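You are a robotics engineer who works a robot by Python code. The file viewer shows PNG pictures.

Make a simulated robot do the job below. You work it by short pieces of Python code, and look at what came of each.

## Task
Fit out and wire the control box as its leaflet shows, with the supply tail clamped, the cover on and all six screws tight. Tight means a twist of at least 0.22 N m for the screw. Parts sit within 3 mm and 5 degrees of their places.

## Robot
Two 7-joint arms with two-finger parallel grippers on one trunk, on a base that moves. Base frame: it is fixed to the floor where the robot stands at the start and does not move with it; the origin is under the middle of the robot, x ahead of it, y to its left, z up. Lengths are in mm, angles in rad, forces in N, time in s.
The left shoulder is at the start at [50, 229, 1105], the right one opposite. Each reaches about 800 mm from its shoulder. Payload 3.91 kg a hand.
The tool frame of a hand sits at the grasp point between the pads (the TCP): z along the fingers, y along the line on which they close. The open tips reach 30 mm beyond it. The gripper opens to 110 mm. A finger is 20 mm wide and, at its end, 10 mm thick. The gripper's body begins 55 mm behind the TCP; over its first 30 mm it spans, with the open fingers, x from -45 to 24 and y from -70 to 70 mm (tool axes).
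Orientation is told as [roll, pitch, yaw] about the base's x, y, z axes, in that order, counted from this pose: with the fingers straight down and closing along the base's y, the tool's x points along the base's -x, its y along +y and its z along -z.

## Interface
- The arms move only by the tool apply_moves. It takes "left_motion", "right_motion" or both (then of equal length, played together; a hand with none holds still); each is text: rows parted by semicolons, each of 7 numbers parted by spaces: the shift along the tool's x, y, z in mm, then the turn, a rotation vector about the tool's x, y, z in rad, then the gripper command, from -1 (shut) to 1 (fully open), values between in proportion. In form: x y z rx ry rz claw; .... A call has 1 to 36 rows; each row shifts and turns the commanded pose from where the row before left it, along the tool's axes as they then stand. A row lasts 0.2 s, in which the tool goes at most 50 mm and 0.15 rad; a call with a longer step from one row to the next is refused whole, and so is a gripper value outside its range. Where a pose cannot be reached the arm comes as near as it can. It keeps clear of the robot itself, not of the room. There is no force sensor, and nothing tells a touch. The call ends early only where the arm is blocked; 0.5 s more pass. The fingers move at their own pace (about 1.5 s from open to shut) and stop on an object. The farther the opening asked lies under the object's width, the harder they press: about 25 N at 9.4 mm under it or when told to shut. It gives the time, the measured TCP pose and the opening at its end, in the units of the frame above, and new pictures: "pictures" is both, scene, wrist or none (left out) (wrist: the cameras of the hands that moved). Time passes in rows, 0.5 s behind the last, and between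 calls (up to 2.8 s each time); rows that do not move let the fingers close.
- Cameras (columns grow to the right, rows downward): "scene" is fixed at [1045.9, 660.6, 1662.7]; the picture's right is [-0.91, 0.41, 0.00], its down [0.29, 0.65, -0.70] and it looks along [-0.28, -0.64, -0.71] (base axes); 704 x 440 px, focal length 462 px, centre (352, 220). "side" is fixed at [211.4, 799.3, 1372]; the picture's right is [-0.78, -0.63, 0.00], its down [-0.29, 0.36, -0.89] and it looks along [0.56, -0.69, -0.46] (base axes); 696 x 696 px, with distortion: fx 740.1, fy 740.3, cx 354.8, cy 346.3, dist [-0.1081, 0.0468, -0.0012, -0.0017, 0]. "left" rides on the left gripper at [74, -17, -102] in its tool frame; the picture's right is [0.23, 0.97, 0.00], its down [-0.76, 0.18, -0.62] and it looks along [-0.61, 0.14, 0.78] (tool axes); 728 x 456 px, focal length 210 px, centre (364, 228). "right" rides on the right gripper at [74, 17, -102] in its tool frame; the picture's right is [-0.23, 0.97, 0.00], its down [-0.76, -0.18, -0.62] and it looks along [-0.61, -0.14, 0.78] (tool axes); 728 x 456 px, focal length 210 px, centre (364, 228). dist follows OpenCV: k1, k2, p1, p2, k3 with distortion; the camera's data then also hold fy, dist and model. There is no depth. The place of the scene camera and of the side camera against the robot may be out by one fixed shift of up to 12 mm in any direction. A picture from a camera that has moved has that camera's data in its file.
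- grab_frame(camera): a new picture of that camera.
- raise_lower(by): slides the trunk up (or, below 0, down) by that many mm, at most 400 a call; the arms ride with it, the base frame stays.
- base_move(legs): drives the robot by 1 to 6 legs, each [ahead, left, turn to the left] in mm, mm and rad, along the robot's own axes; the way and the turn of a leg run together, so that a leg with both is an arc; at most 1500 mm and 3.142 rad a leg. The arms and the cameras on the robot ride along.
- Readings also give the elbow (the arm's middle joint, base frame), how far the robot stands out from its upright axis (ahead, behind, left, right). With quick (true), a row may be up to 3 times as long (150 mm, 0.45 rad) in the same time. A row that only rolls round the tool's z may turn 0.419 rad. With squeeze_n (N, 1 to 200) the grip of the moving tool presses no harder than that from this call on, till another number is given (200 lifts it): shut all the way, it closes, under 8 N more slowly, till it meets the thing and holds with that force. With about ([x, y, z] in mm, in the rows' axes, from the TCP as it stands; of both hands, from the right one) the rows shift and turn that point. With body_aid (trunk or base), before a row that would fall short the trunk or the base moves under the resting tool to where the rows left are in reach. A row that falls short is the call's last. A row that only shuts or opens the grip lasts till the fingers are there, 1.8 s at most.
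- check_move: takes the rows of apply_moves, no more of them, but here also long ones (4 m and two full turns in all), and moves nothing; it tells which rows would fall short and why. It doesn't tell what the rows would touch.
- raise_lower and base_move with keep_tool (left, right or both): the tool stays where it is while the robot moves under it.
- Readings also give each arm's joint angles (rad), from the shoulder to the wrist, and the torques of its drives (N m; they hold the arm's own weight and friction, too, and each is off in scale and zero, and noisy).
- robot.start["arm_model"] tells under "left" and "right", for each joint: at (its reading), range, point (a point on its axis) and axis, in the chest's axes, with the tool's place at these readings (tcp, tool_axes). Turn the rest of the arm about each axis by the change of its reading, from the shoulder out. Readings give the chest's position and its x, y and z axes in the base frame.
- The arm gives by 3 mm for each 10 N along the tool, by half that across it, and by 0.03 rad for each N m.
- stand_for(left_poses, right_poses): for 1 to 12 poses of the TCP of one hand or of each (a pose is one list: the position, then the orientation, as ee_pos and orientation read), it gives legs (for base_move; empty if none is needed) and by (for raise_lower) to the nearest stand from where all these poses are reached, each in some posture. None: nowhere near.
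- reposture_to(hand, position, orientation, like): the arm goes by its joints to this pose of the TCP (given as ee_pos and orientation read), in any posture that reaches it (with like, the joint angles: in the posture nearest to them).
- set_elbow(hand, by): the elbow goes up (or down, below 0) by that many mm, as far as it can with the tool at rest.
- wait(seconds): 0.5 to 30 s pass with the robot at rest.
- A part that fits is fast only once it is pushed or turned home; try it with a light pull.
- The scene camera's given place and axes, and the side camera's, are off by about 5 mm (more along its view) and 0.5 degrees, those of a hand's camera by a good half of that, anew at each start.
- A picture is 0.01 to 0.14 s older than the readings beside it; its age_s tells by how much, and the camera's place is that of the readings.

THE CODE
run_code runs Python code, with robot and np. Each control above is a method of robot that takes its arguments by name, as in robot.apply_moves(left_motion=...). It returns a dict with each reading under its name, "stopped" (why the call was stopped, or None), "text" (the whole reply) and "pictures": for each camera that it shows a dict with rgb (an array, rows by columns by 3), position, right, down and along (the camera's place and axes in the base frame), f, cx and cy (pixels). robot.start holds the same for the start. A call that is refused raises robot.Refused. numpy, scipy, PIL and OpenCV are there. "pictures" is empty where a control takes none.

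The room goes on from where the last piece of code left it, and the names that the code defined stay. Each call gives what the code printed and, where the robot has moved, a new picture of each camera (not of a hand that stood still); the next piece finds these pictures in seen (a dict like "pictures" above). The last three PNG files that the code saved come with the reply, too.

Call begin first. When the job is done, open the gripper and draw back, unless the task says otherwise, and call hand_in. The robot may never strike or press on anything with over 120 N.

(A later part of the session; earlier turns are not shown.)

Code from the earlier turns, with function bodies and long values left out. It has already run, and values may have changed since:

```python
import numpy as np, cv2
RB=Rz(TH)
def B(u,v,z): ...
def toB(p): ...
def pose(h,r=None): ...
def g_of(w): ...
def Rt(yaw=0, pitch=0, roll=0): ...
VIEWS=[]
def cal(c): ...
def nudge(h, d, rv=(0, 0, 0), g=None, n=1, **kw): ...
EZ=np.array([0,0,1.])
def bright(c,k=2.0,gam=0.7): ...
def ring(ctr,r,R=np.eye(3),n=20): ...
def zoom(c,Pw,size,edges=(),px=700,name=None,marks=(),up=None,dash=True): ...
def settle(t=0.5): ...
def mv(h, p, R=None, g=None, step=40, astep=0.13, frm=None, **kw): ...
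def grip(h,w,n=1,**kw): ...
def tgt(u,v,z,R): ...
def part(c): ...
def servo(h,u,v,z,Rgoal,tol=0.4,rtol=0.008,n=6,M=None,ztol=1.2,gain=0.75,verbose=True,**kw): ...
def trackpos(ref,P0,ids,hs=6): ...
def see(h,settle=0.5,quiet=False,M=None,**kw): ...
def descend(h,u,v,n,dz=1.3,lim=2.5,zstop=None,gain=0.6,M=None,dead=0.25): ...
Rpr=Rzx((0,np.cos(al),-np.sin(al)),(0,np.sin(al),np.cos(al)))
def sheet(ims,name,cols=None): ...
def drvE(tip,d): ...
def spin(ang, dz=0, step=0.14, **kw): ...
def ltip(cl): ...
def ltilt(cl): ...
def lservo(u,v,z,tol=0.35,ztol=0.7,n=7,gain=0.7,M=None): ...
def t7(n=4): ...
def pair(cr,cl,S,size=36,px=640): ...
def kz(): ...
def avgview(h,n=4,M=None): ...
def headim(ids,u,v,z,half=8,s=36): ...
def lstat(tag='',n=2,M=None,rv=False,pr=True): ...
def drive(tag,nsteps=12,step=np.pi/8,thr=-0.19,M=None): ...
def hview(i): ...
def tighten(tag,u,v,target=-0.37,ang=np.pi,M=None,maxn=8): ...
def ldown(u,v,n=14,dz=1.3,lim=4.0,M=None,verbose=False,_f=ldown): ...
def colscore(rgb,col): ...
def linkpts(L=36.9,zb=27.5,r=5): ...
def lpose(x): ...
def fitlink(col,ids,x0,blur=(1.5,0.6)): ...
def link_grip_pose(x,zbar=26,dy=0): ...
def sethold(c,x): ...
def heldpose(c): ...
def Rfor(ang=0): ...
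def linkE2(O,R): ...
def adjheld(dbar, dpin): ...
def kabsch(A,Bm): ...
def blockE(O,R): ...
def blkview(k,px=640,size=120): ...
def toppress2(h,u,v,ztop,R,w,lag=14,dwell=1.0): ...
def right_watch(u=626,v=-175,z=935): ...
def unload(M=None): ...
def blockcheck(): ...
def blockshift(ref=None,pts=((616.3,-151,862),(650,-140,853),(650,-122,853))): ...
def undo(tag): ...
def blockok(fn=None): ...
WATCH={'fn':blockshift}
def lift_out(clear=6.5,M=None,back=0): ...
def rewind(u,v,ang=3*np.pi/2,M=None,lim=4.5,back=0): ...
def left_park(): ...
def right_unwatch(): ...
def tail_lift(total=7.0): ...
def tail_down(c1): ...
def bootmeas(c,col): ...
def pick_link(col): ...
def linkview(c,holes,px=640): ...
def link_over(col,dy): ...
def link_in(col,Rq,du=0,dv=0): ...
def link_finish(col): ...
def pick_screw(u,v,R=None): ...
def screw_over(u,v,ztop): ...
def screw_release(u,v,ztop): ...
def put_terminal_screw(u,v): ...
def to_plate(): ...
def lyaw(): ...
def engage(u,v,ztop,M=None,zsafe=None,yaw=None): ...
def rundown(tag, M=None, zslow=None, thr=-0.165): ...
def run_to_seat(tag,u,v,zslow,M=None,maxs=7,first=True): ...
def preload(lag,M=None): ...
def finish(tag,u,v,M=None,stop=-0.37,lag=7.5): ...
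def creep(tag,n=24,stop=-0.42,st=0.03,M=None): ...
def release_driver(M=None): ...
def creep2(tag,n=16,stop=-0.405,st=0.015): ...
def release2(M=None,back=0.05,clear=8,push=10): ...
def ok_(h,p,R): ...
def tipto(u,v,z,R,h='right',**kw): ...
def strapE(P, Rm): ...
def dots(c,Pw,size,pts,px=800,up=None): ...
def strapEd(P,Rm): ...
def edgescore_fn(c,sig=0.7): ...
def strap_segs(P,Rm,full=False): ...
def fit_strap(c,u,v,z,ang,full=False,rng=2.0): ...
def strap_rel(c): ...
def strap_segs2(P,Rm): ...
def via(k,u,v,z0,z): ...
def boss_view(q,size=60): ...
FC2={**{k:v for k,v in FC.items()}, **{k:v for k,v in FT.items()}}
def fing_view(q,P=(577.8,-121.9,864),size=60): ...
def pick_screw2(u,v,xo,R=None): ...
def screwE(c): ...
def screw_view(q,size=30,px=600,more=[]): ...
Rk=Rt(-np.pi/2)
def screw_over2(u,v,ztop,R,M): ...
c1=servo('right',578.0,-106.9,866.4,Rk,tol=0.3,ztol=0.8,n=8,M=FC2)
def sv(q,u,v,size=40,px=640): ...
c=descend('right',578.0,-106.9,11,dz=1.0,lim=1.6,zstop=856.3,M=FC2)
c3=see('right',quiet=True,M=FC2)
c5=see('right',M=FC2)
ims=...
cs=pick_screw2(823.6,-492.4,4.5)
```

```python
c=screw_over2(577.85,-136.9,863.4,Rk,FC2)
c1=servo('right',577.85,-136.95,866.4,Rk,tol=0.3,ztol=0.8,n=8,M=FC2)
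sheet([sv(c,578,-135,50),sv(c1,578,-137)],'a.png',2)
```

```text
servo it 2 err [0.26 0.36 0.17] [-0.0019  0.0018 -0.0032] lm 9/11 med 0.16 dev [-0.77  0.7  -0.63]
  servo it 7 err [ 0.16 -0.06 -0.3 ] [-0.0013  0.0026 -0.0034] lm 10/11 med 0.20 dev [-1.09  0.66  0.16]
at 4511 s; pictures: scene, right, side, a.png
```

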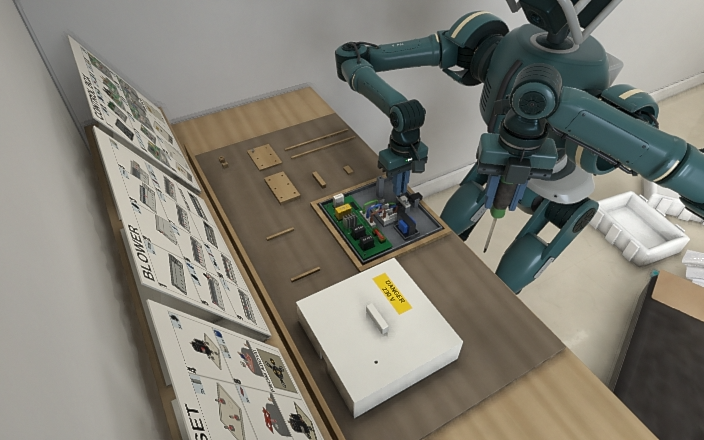

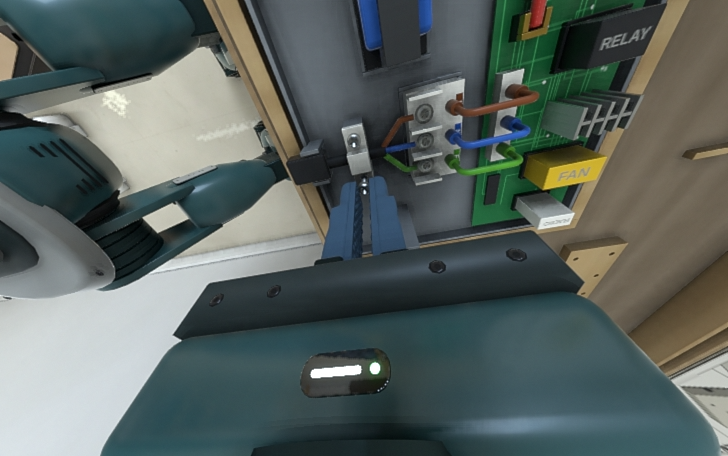

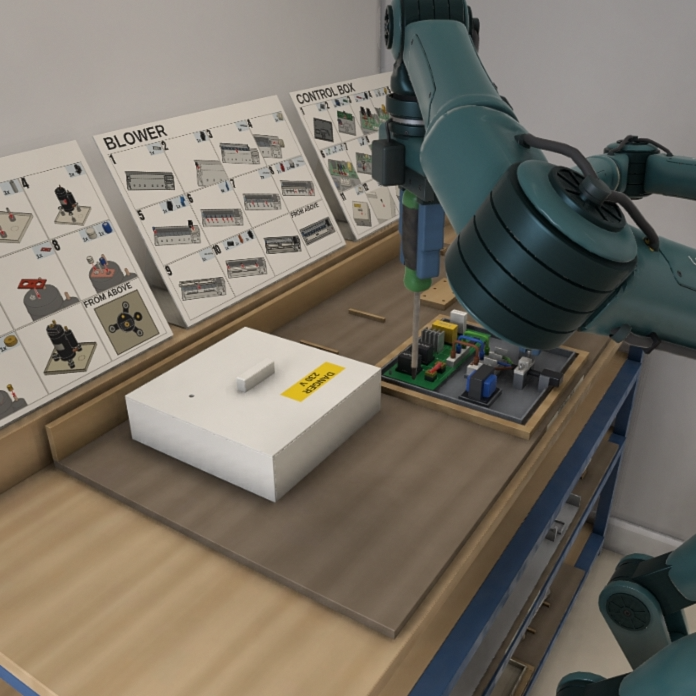

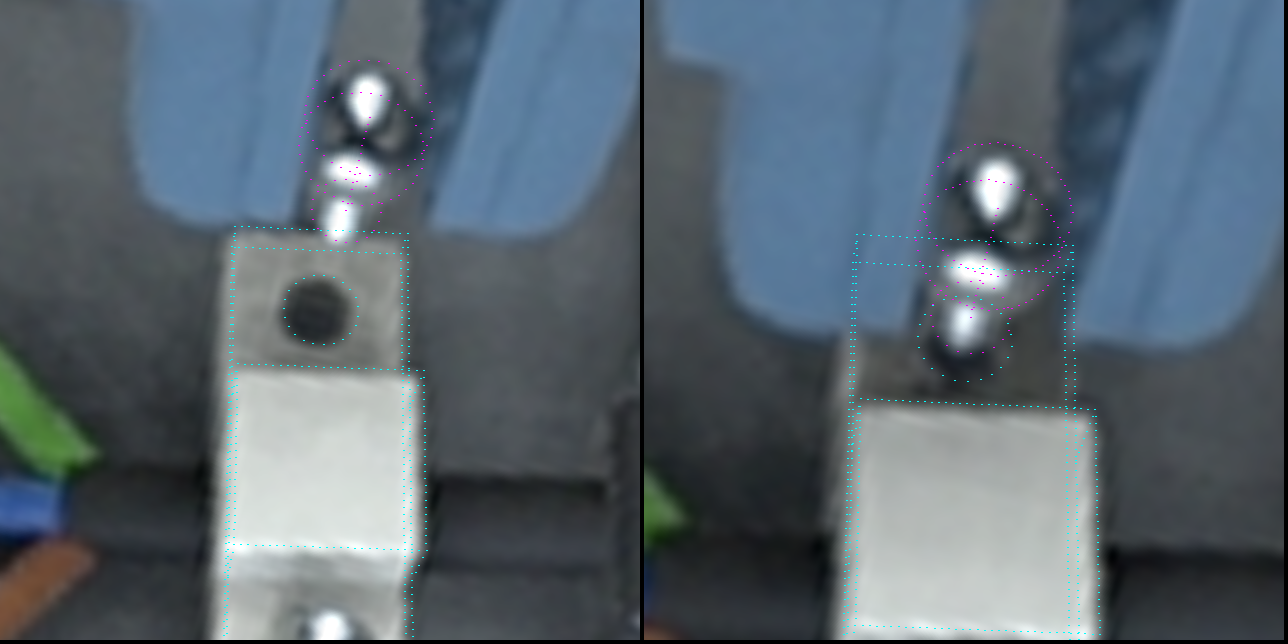

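```python
c=descend('right',577.85,-136.8,12,dz=1.0,lim=1.6,zstop=856.3,M=FC2)
ims=[sv(c,578,-137)]
if part(c)[2]<858.2:
    nudge('right',(0,0,max(c['lag']-0.3,0)),n=2)
    grip('right',12.5); settle(0.5); c3=see('right',quiet=True,M=FC2)
    nudge('right',(0,-0.5,7),n=3); nudge('right',(0,0,15),g=g_of(30),n=3); nudge('right',(0,-10,15),n=3); c5=see('right',M=FC2)
    ims+=[sv(c3,578,-137),zoom(bright(cal(c5['id']),1.2,0.8),B(577.8,-122,866),56,[ring(B(577.8,-106.9,871.6),4.3)+ring(B(577.8,-136.9,871.6),4.3),strapEd(B(577.7,-121.95,859.4),RB)],640)]
sheet(ims,'a.png',3)
```

```text
cmd -1.0 lag 0.1 part [ 577.58 -136.89  865.83] ori [ 0.002  0.001 -1.567] F [-0.3  0.1 -0.1] lm 10/11
cmd -2.0 lag 0.1 part [ 577.57 -136.93  864.75] ori [ 0.002  0.002 -1.567] F [ 0.4  0.6 -0.5] lm 10/11
cmd -3.0 lag 1.1 part [ 578.53 -137.34  864.76] ori [ 0.002  0.001 -1.568] F [ 0.7  1.7 -0.8] lm 10/11
cmd -4.0 lag 1.0 part [ 579.06 -136.45  863.72] ori [ 0.002  0.001 -1.567] F [ 0.2  0.4 -0.3] lm 9/11 
cmd -5.0 lag 0.8 part [ 577.58 -136.79  862.52] ori [ 0.004  0.001 -1.567] F [ 0.2  0.8 -0.4] lm 7/10 
cmd -6.0 lag 0.7 part [ 577.94 -136.84  861.43] ori [ 0.001  0.001 -1.567] F [ 0.6  0.9 -0.3] lm 8/10 
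cmd -7.0 lag 0.9 part [ 577.69 -136.76  860.61] ori [ 0.002  0.001 -1.567] F [ 0.8  0.9 -0.5] lm 8/10 
cmd -8.0 lag 0.7 part [ 577.87 -136.82  859.41] ori [ 0.002  0.001 -1.567] F [ 0.3  0.7 -0.1] lm 8/10 
cmd -9.0 lag 0.7 part [ 577.75 -136.88  858.36] ori [ 0.003  0.002 -1.566] F [ 0.5  0.4 -0.5] lm 8/10 
cmd -10.0 lag 0.8 part [ 577.49 -136.76  857.54] ori [ 0.002  0.001 -1.567] F [-0.3 -0.6  0.1] lm 8/10 
cmd -11.0 lag 1.9 part [ 577.49 -136.72  857.6 ] ori [ 0.003  0.001 -1.567] F [0.1 0.5 2.1] lm 8/10 
view 2454 tcp [ 577.68 -151.64  934.89] ori [ 0.0012  0.0012 -1.5674] w 29.6 lm 10/13 med 0.30 dev [ 0.08  1.58 -0.53]
at 4528 s; pictures: scene, right, side, a.png
```

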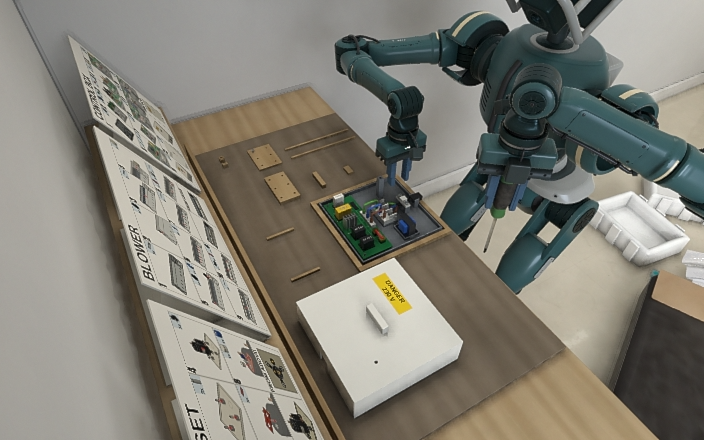

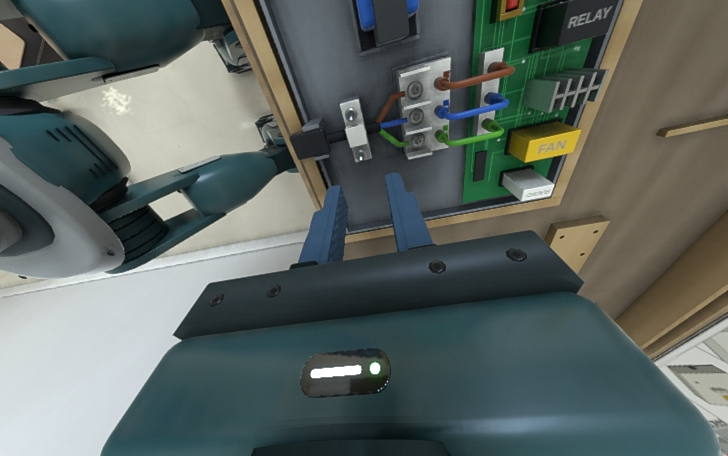

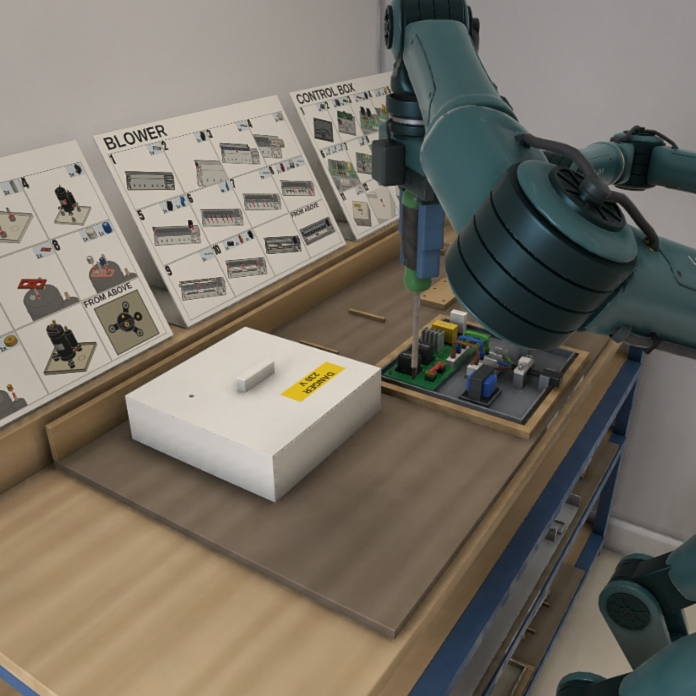

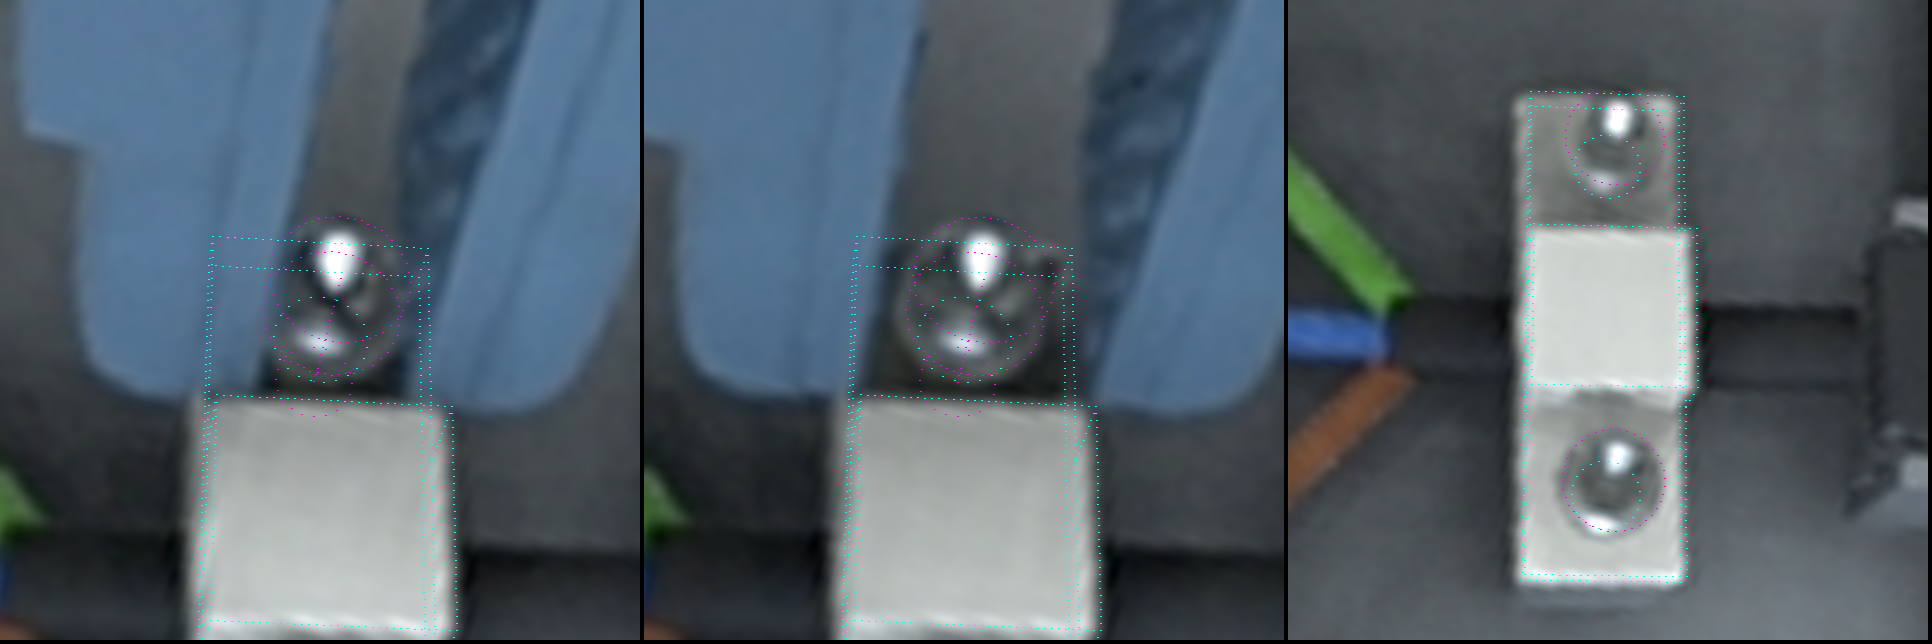

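```python
mv('right',B(580,-160,990),Rk,g=g_of(70))
mv('right',B(580,-235,995),Rk)
mv('right',B(578,-235,980),Rpr)
mv('right',B(578,-212,946),Rpr,step=20)
cr=see('right',M=FC2); REFW=cr['id']
def strapshift():
    c=see('right',quiet=True,M=FC2); o=[]
    for p in ((570.7,-143.9,863.4),(584.7,-143.9,863.4),(616.3,-151,862)):
        t=trackpos(REFW,p,[c['id']],hs=4)
        o.append(np.round(np.array(t[0][1])-p[:2],1).tolist() if t else None)
    return o
WATCH['fn']=strapshift; print(strapshift())
K1=(577.75,-106.9); K2=(577.75,-136.9)
r=engage(K1[0],K1[1],871.6,zsafe=935)
cr=see('right',quiet=True,M=FC2); cl=see('left',quiet=True)
lstat('eng'); print(WATCH['fn']())
sheet(pair(cr,cl,B(K1[0],K1[1],867.6)),'a.png',2)
```

```text
view 2455 tcp [ 577.04 -214.21  946.4 ] ori [ 0.0098  1.0666 -1.5667] w 69.6 lm 13/14 med 0.14 dev [-1.11  0.81  0.08]
[[0.0, 0.0], [0.0, 0.1], [0.0, -0.0]]
lservo it 2 err [-0.26  0.06 -0.65] tilt [-0.0005 -0.0026] lm 19/21 med 0.23 dev [-0.49 -0.07  0.04]
lservo it 4 err [ 0.06 -0.17  0.58] tilt [ 0.0001 -0.0021] lm 18/19 med 0.12 dev [-0.84  1.25 -0.08]
down [872.7, 871.3, 869.9, 869.5, 867.9, 867.5, 867.4, 867.5] at [ 577.93 -106.45  867.52] lag 4.4 F [-2.6  2.9  8.6]
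eng yaw 4.30 q7 2.50 vis [ 577.9  -106.46  867.43] lag 4.3 t7 -0.070 w 29.1
[[-0.0, -0.0], [0.1, -0.7], [-0.2, -0.1]]
at 4563 s; pictures: scene, right, left, side, a.png
```

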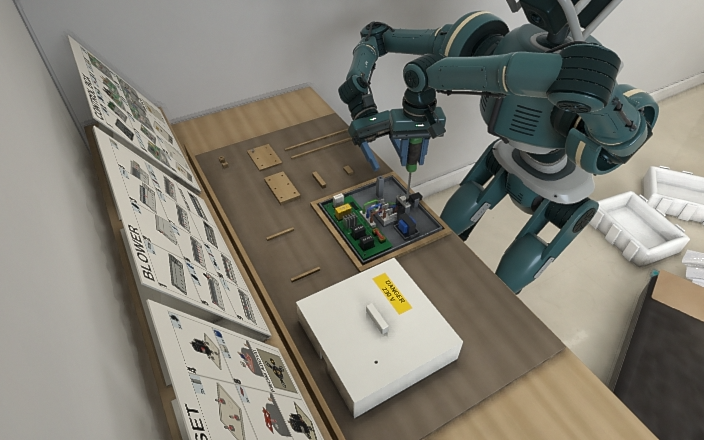

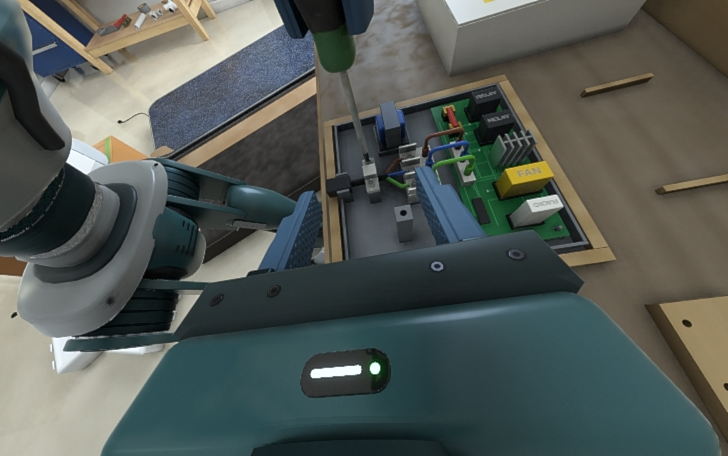

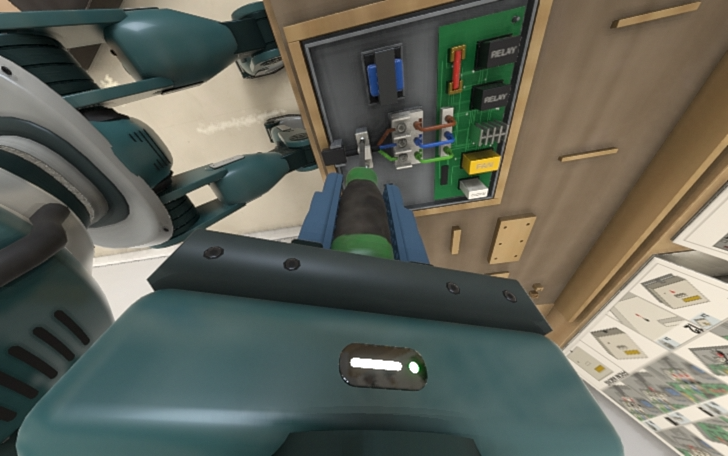

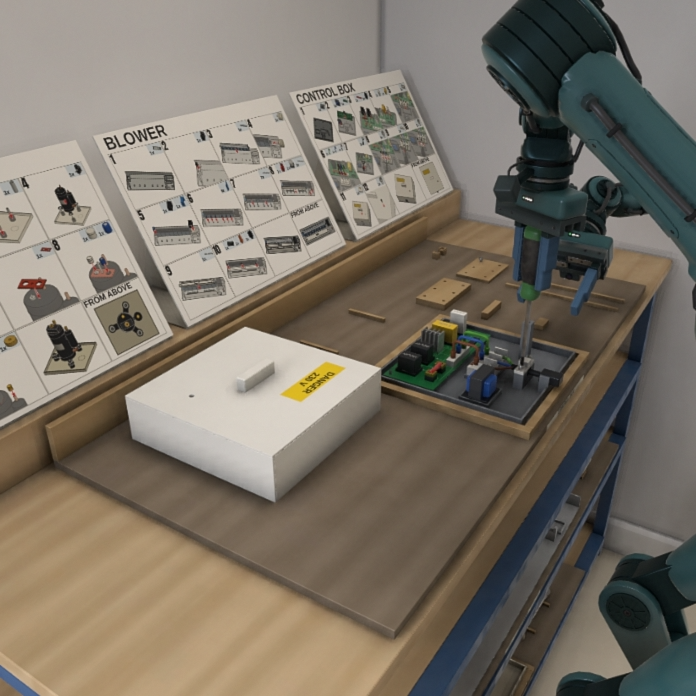

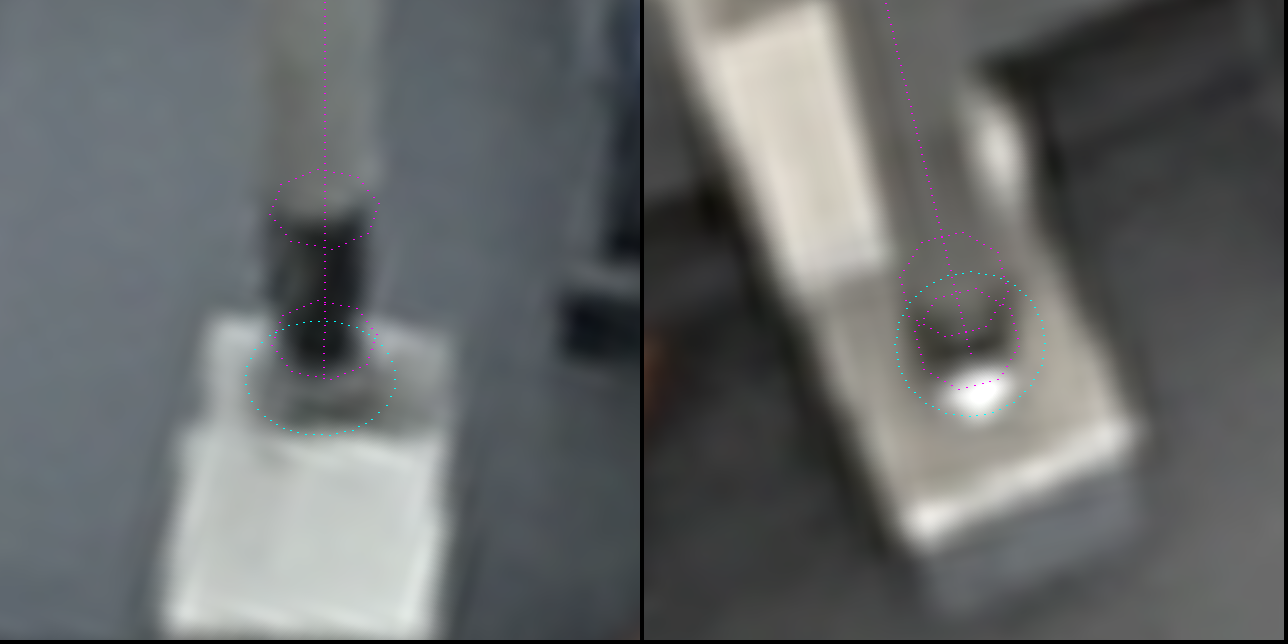

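```python
def strapshift():
    c=see('right',quiet=True,M=FC2); o=[]
    for p in ((570.7,-143.9,863.4),(616.3,-151,862)):
        t=trackpos(REFW,p,[c['id']],hs=4)
        o.append(np.round(np.array(t[0][1])-p[:2],1).tolist() if t else None)
    d=toB(c['tcp']-cal(REFW)['tcp']); o.append(np.round(d*0.6,1).tolist())   # tray shift seen from the resting hand
    return o
WATCH['fn']=strapshift; print(strapshift())
ok=run_to_seat('k1',K1[0],K1[1],864.9,maxs=7,first=True); print(ok, WATCH['fn']())
```

```text
[[-0.1, -0.1], [-0.2, -0.1], [-0.1, 0.0, 0.0]]
k1 yaw -0.80 z [867.5, 866.7, 866.5, 866.4, 866.5, 866.1, 866.1] t7 [-0.1, -0.04, -0.06, -0.09, -0.08, -0.01, -0.06] lag 3.6 uv [ 577.84 -107.21]
lservo it 0 err [-0.25  0.48 -0.77] tilt [-0.0022 -0.0026] lm 17/17 med 0.14 dev [-0.5   1.54  0.73]
down [871.4, 869.7, 868.5, 867.5, 866.4, 866.1, 866.1, 866.1] at [ 578.04 -106.67  866.09] lag 4.8 F [-0.3  0.5 10.4]
k1 yaw -0.80 z [866.1, 866.1, 865.6, 865.6, 865.8, 865.3, 865.5] t7 [-0.06, 0.0, -0.09, -0.05, -0.06, -0.1, -0.08] lag 4.7 uv [ 577.75 -107.22]
!! moved [[0.0, -0.7], [-0.1, -0.1], [0.2, 0.2, -0.2]]
Traceback (most recent call last):
  File "code267", line 36, in run_to_seat
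    if s or not first: rewind(u,v,M=M,back=-0.04)
                       ~~~~~~^^^^^^^^^^^^^^^^^^^^
  File "code251", line 21, in rewind
    r=lift_out(6.0,M,back); blockok(WATCH['fn'])
  File "code251", line 13, in lift_out
    nudge('left',(0,0,2.2),n=2); r1=lstat('up',n=1,M=M,pr=False); blockok(WATCH['fn'])
                                                                  ~~~~~~~^^^^^^^^^^^^^
  File "code251", line 4, in blockok
    if all(x is None for x in o) or any(x is not None and max(map(abs,x))>0.6 for x in o): print('!! moved',o); raise RuntimeError('block')
                                                                                                                ^^^^^^^^^^^^^^^^^^^^^^^^^^^
RuntimeError: block
at 4622 s; pictures: scene, left, side
```

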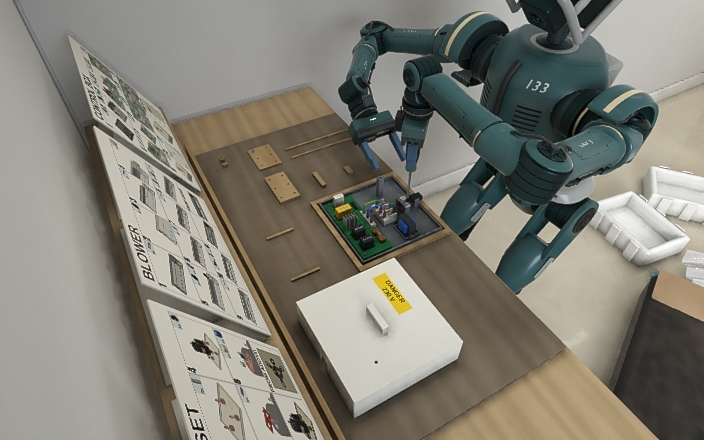

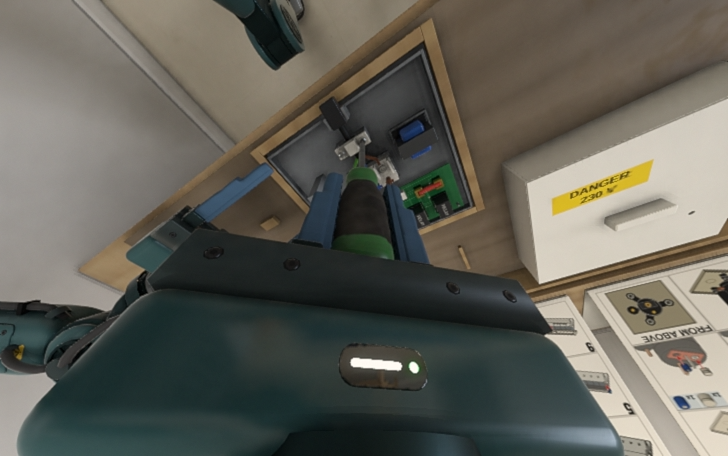

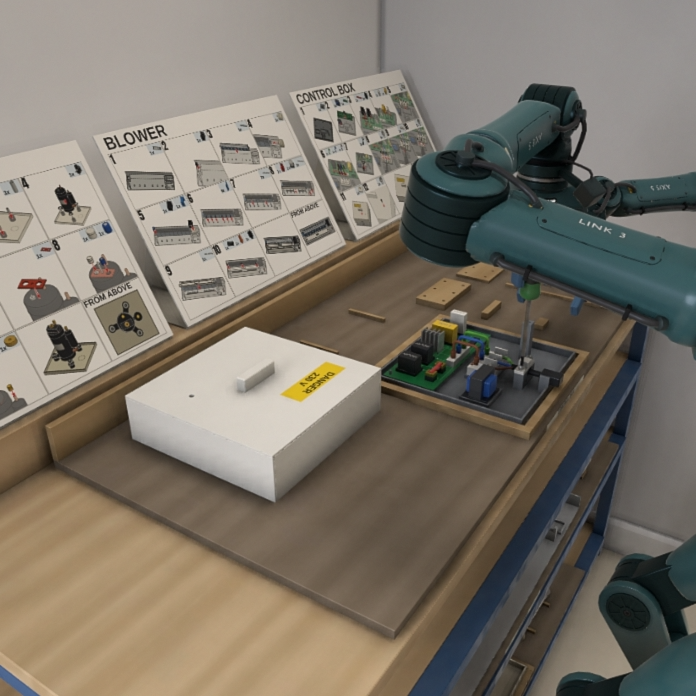

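```python
cr=see('right',M=FC2); print(strapshift()); lstat('now')
sheet([zoom(bright(cal(i),1.3,0.8),B(577.8,-124,865),56,[strapEd(B(577.7,-121.95,859.4),RB)],900,up=EZ) for i in (REFW,cr['id'])],'a.png',2)
```

```text
view 2510 tcp [ 577.39 -213.93  946.08] ori [ 0.01    1.0671 -1.5671] w 69.6 lm 12/14 med 0.12 dev [-0.42  0.15  0.21]
[[-0.1, -0.7], [-0.1, -0.1], [0.2, 0.2, -0.2]]
now yaw -0.76 q7 -2.33 vis [ 577.22 -106.87  867.91] lag 3.0 t7 -0.095 w 29.1
at 4624 s; pictures: scene, side, a.png
```

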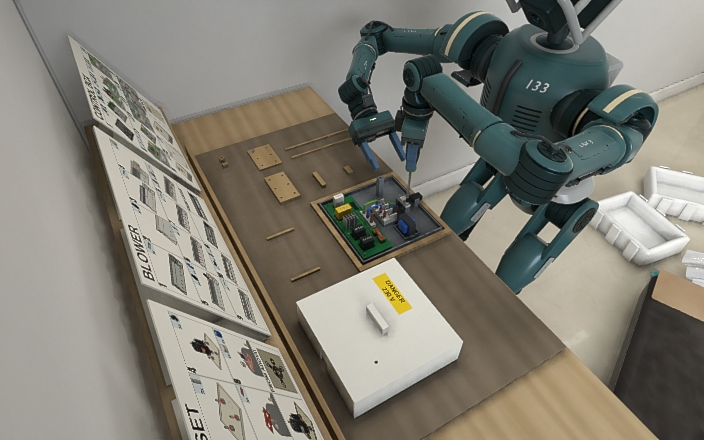

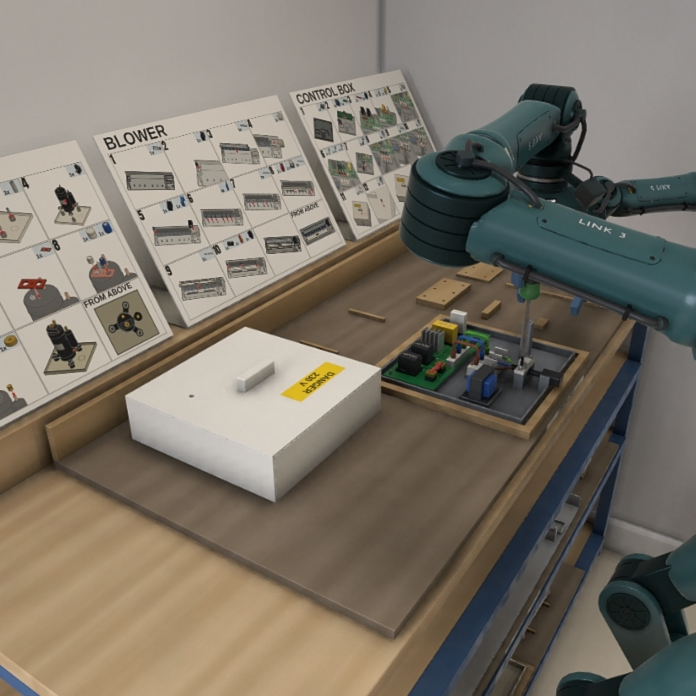

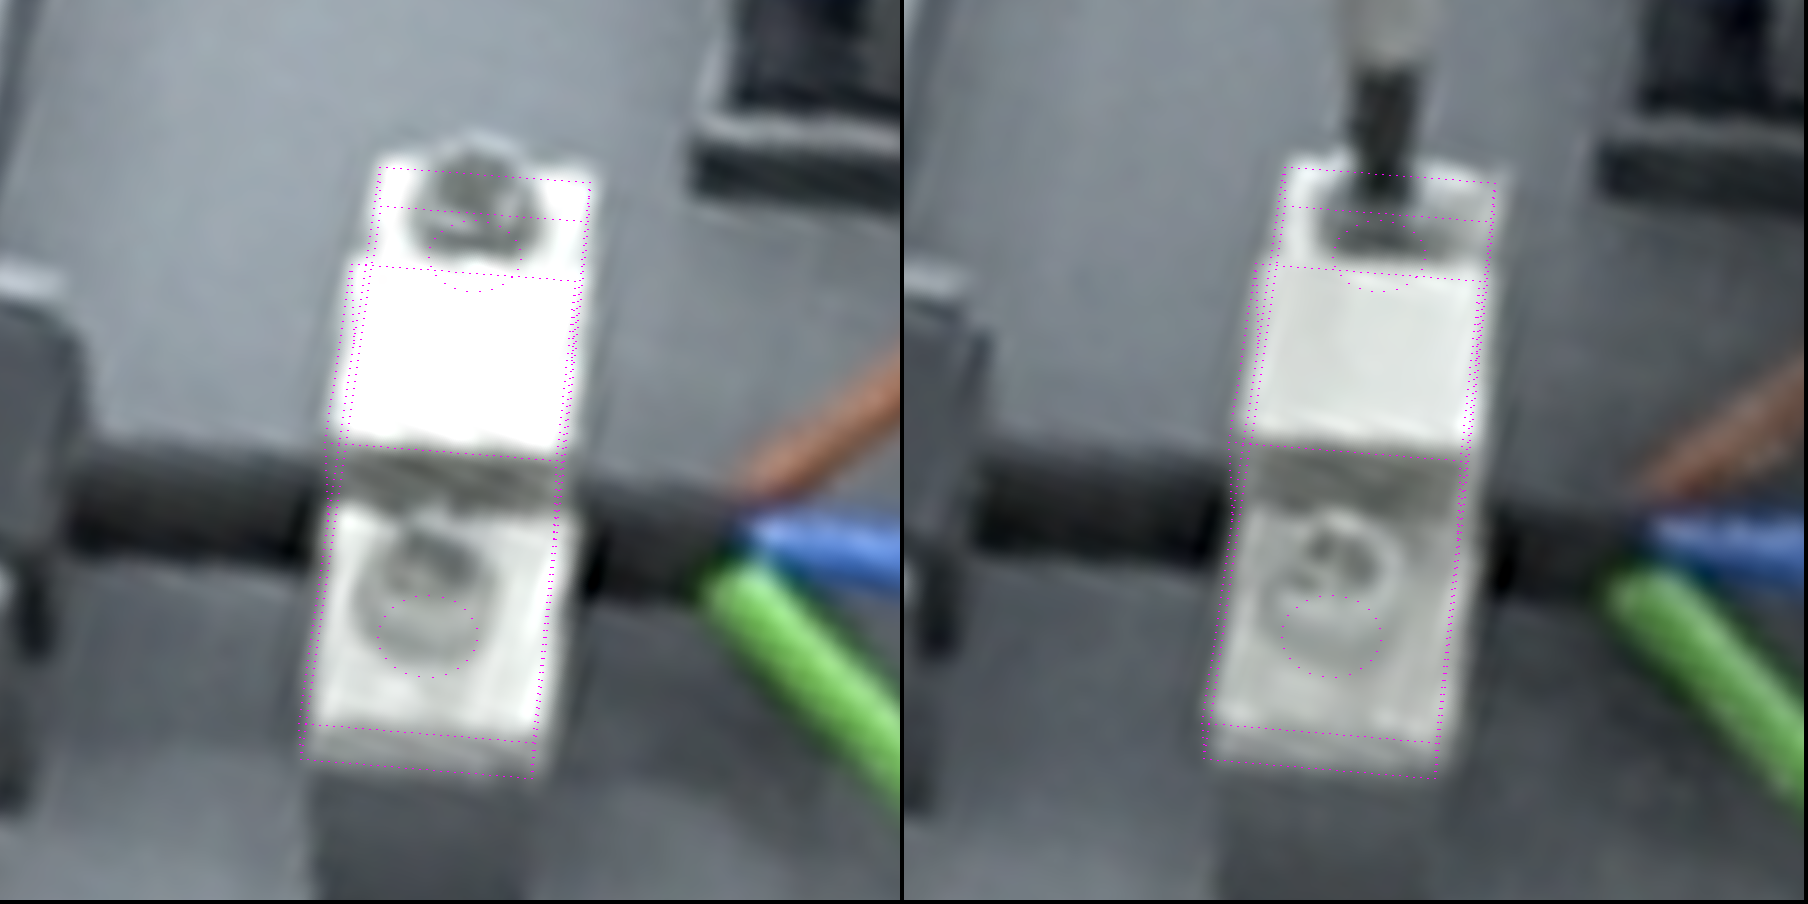

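```python
def strapshift():
    c=see('right',quiet=True,M=FC2); o=[]
    for p,s in (((570.7,-143.9,863.4),0.5),((616.3,-151,862),1)):
        t=trackpos(REFW,p,[c['id']],hs=4)
        o.append(np.round((np.array(t[0][1])-p[:2])*s,1).tolist() if t else None)
    d=toB(c['tcp']-cal(REFW)['tcp']); o.append(np.round(d*0.5,1).tolist())
    return o
WATCH['fn']=strapshift
nudge('left',(0,0,3.6),n=2); print(strapshift())
spin(-3*np.pi/2)
lservo(K1[0],K1[1],870.5,tol=0.55,ztol=1.0,n=5,gain=0.6); ldown(K1[0],K1[1],lim=4.5)
ok=run_to_seat('k1',K1[0],K1[1],864.4,maxs=6,first=True); print(ok, WATCH['fn']())
```

```text
[[-0.0, -0.3], [-0.2, -0.1], [0.2, 0.1, -0.2]]
lservo it 1 err [-0.22 -0.15 -0.72] tilt [-0.0035 -0.0025] lm 16/17 med 0.16 dev [0.18 0.9  0.02]
down [869.8, 868.5, 867.1, 866.5, 865.4, 865.4, 865.2, 865.4, 865.3] at [ 578.11 -106.72  865.27] lag 5.6 F [ 0.2 -0.  12.1]
k1 yaw -0.80 z [865.3, 865.5, 865.0, 864.8, 865.0, 864.5, 865.0] t7 [-0.1, -0.1, -0.08, -0.08, -0.02, -0.05, -0.04] lag 5.9 uv [ 577.78 -107.26]
lservo it 1 err [-0.2  0.4  0.3] tilt [-0.0013 -0.0001] lm 16/16 med 0.13 dev [-1.02  0.78 -0.26]
down [868.0, 866.9, 866.0, 864.7, 864.7, 864.7, 864.7, 864.6] at [ 578.16 -106.82  864.65] lag 5.7 F [-1.5  1.8 12.8]
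k1 yaw -0.76 z [864.6, 865.0, 864.5, 864.3, 864.6, 864.0, 864.0, 864.4] t7 [-0.05, -0.07, -0.13, -0.05, -0.09, -0.09, -0.1, -0.1] lag 6.0 uv [ 577.73 -107.24]
lservo it 1 err [-0.04 -0.28  0.32] tilt [-0.005  -0.0031] lm 15/17 med 0.12 dev [-0.48  1.13  0.19]
down [867.6, 866.3, 865.4, 864.1, 864.1, 864.2, 864.2, 864.1] at [ 578.01 -106.82  864.12] lag 5.5 F [-1.3  1.6 11.9]
k1 yaw -0.80 z [864.0, 864.2, 864.2, 864.0, 863.9, 863.8, 863.7, 863.8, 863.9, 863.5, 863.4, 863.7, 863.8] t7 [-0.08, -0.04, -0.1, -0.05, -0.07, -0.06, -0.08, -0.06, -0.08, -0.1, -0.08, -0.06, -0.12] lag 5.8 uv [ 577.78 -107.26]
lservo it 3 err [ 0.37  0.26 -0.61] tilt [-0.003  -0.0043] lm 14/15 med 0.21 dev [-0.22  1.28  0.65]
down [867.6, 866.3, 865.1, 863.6, 863.3, 863.4, 863.4, 863.4, 863.4] at [ 578.   -106.95  863.4 ] lag 5.4 F [-2.5  3.  13.4]
k1 yaw 1.60 z [863.6, 863.6, 863.8, 863.5, 863.4, 863.5] t7 [-0.06, -0.08, -0.15, -0.13, -0.14, -0.17] lag 5.8 uv [ 578.  -107.4]
True [[-0.3, -0.1], [-0.4, -0.1], [-0.0, 0.4, 0.1]]
at 4792 s; pictures: scene, left, side
```

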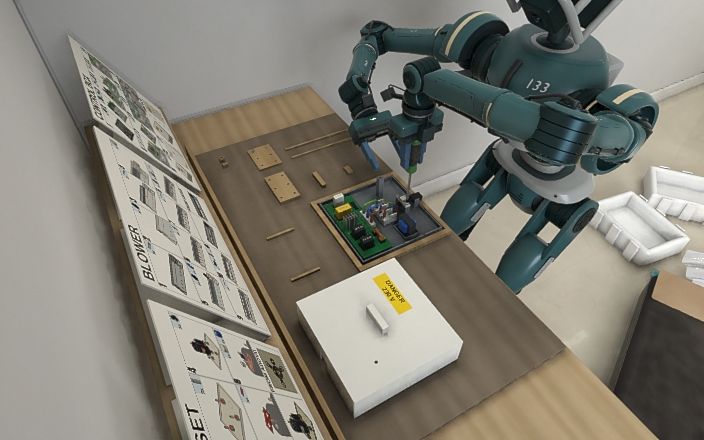

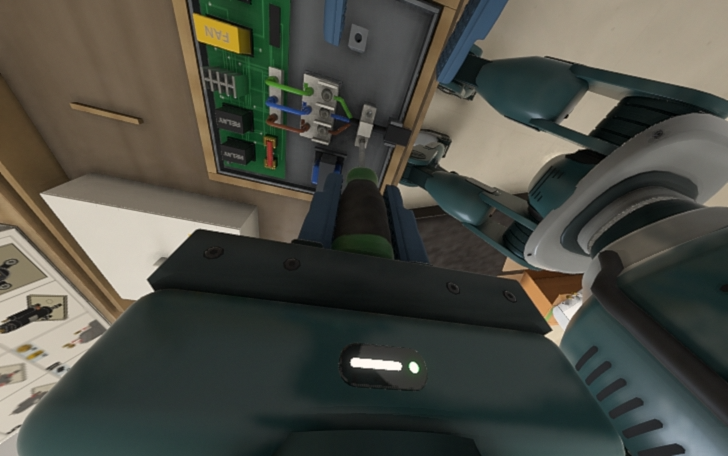

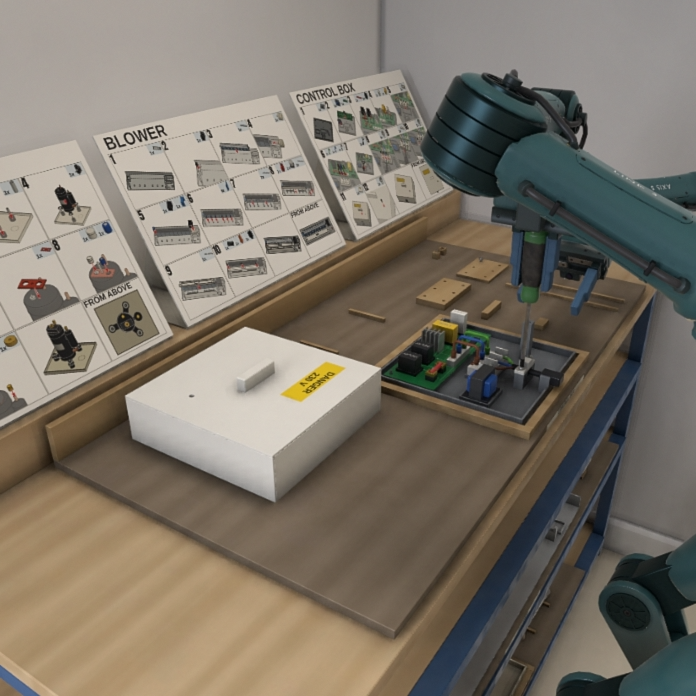

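```python
rewind(K1[0],K1[1],ang=np.pi/2,back=-0.05)
r=finish('k1',K1[0],K1[1],stop=-0.37); print(WATCH['fn']())
if r['t7']>-0.42: creep2('k1'); print(WATCH['fn']())
```

```text
lservo it 2 err [ 0.41 -0.29 -0.43] tilt [-0.0016 -0.0052] lm 11/12 med 0.15 dev [0.27 1.26 0.9 ]
down [867.4, 866.1, 865.1, 863.8, 863.5, 863.6, 863.6, 863.6] at [ 578.15 -107.21  863.62] lag 5.1 F [ 1.1  0.7 12.7]
k1 yaw 0.49 q7 -1.12 vis [ 577.46 -107.17  863.39] lag 7.3 t7 -0.350 w 29.1
  coarse [-0.06, -0.16, -0.19, -0.18, -0.21, -0.21, -0.2, -0.21, -0.24] fine [-0.28, -0.32, -0.29, -0.2, -0.33, -0.41, ('avg', -0.243), -0.34, -0.39, ('avg', -0.228), -0.3, -0.31, -0.27, -0.36, -0.39, ('avg', -0.272), -0.36, -0.34, -0.39, ('avg', -0.267), -0.41, ('avg', -0.307), -0.4, ('avg', -0.255), -0.29, -0.36, -0.34, -0.31, -0.37, -0.38, ('avg', -0.29), -0.41, ('avg', -0.277), -0.35, -0.4, ('avg', -0.295), -0.37, -0.42, ('avg', -0.303), -0.39, ('avg', -0.295), -0.37, -0.36, -0.39, ('avg', -0.317), -0.37, -0.38, ('avg', -0.3), -0.31, -0.48, ('avg', -0.32), -0.47, ('avg', -0.398)] turned 2.74
[None, [-0.1, -0.1], [0.1, 0.1, 0.2]]
[-0.478]
k1 yaw 0.47 q7 -1.14 vis [ 577.49 -107.2   863.32] lag 7.2 t7 -0.435 w 29.1
[None, [-0.3, -0.1], [0.0, 0.1, 0.3]]
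at 4951 s; pictures: scene, left, side
```

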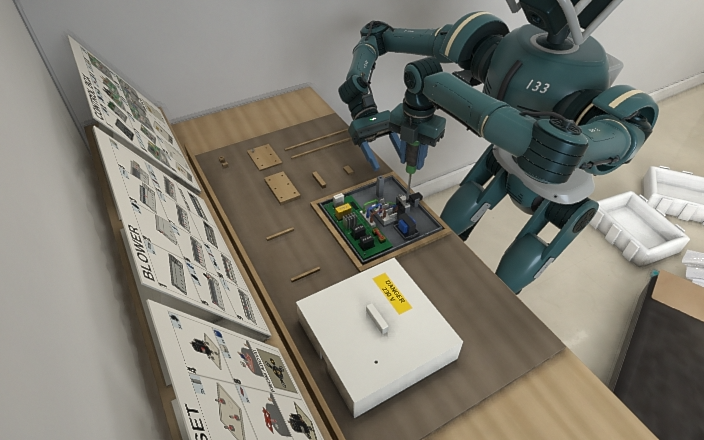

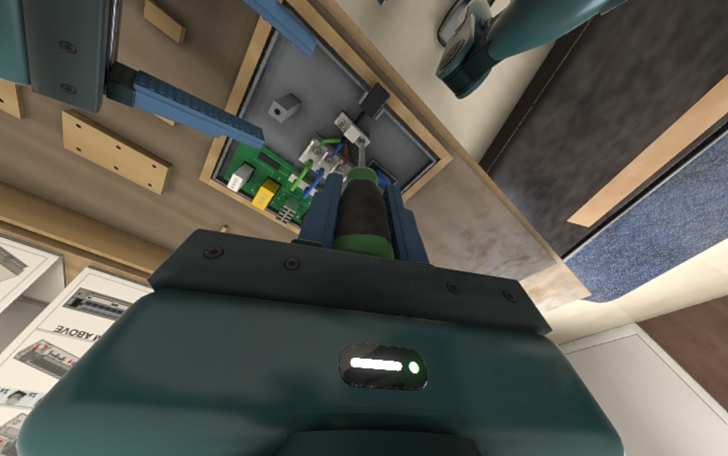

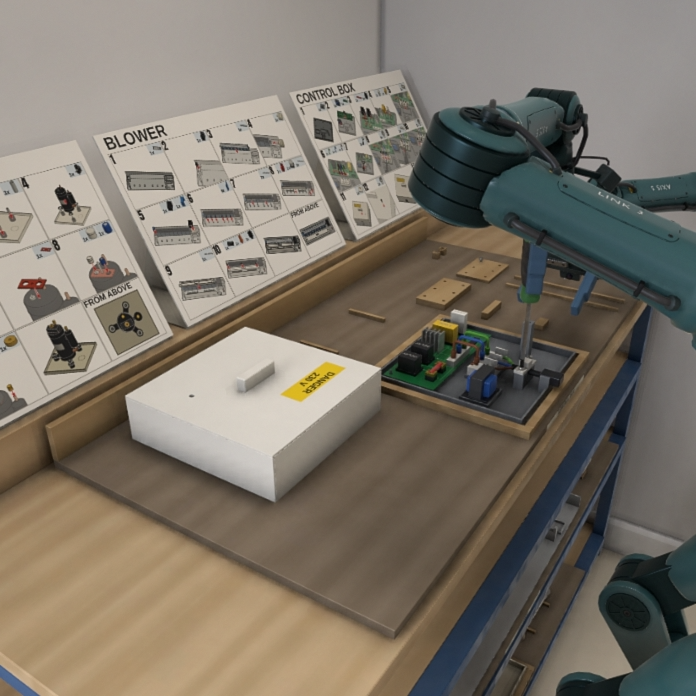

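```python
release2(push=0)
mv('right',B(578,-220,946),Rpr,step=15)
nudge('left',(0,0,35),n=3)
cr=see('right',M=FC2); REFW=cr['id']
def strapshift():
    c=see('right',quiet=True,M=FC2); o=[]
    for p,s in (((616.3,-151,862),1),):
        t=trackpos(REFW,p,[c['id']],hs=4)
        o.append(np.round((np.array(t[0][1])-p[:2])*s,1).tolist() if t else None)
    d=toB(c['tcp']-cal(REFW)['tcp']); o.append(np.round(d*0.5,1).tolist())
    return o
WATCH['fn']=strapshift
r=engage(K2[0],K2[1],871.6,zsafe=905)
cr=see('right',quiet=True,M=FC2); cl=see('left',quiet=True)
lstat('eng'); print(WATCH['fn']())
sheet(pair(cr,cl,B(K2[0],K2[1],867.6)),'a.png',2)
```

```text
unload [-0.39, -0.15, -0.05, -0.03]
!! moved [[-1.0, 0.4], [-0.4, 0.1], [0.3, 0.2, 0.1]]
Traceback (most recent call last):
  File "code319", line 1, in <module>
    release2(push=0)
    ~~~~~~~~^^^^^^^^
  File "code282", line 14, in release2
    nudge('left',(0,0,1.4),n=2); ZC['cmd']+=1.4; r1=lstat('up',n=1,M=M,pr=False); zs.append(round(r1['t'][2],1)); blockok(WATCH['fn'])
                                                                                                                  ~~~~~~~^^^^^^^^^^^^^
  File "code251", line 4, in blockok
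    if all(x is None for x in o) or any(x is not None and max(map(abs,x))>0.6 for x in o): print('!! moved',o); raise RuntimeError('block')
                                                                                                                ^^^^^^^^^^^^^^^^^^^^^^^^^^^
RuntimeError: block
at 4969 s; pictures: scene, left, side
```

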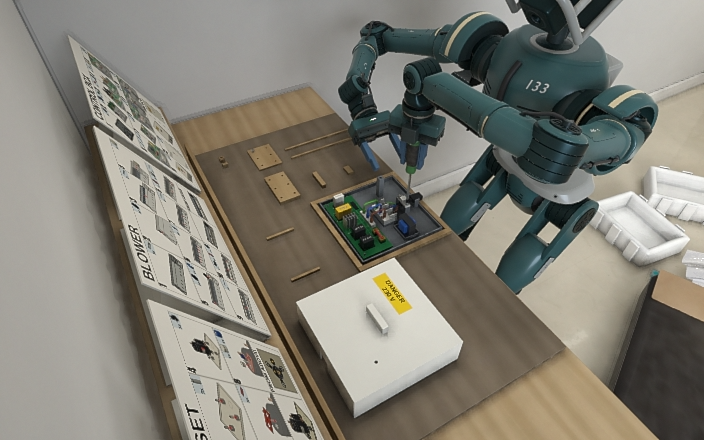

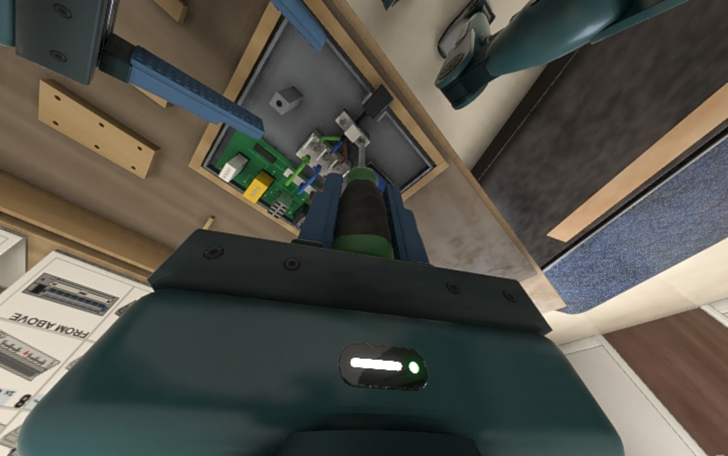

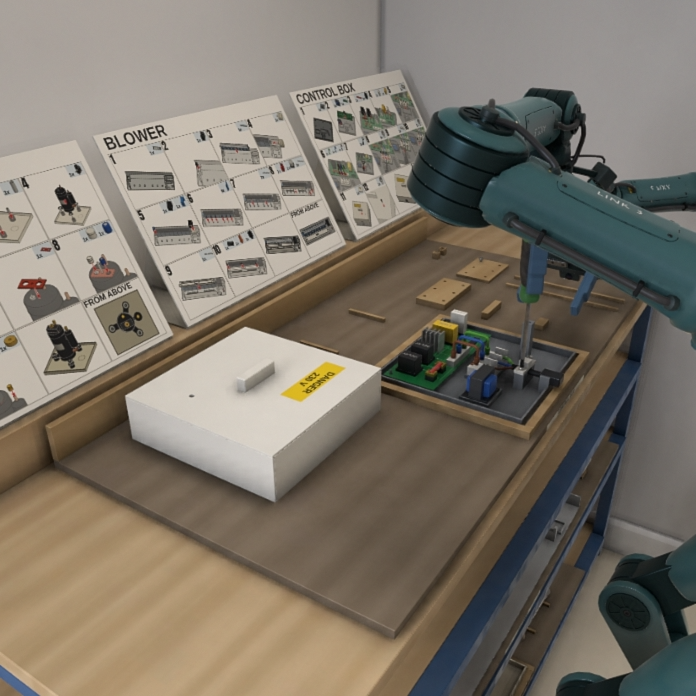

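```python
cr=see('right',M=FC2); print(strapshift()); r=lstat('now')
print(fit_strap(cal(cr['id']),577.0,-121.9,859.4,-0.04,True))
E_=[strapEd(B(577.7,-121.95,859.4),RB),ring(B(577.8,-136.9,871.6),4.3)]
sheet([zoom(bright(cal(i),1.3,0.8),B(577.8,-124,865),56,E_,660,up=EZ) for i in (2510,cr['id'])]+[zoom(bright(cal(r['id']),1.3,0.8),B(577.8,-124,865),56,E_,660)],'a.png',3)
```

```text
view 2641 tcp [ 577.69 -213.69  946.45] ori [ 0.0098  1.0652 -1.5658] w 69.6 lm 13/16 med 0.18 dev [-0.58  0.62 -0.39]
[[-1.0, 0.4], [-0.4, 0.2], [0.3, 0.3, 0.1]]
now yaw 0.56 q7 -1.06 vis [ 577.19 -107.33  863.19] lag -1.1 t7 0.000 w 29.1
(array([ 577.10515397, -120.09349486,   -0.04624607]), 0.4878566463365224)
at 4971 s; pictures: scene, side, a.png
```

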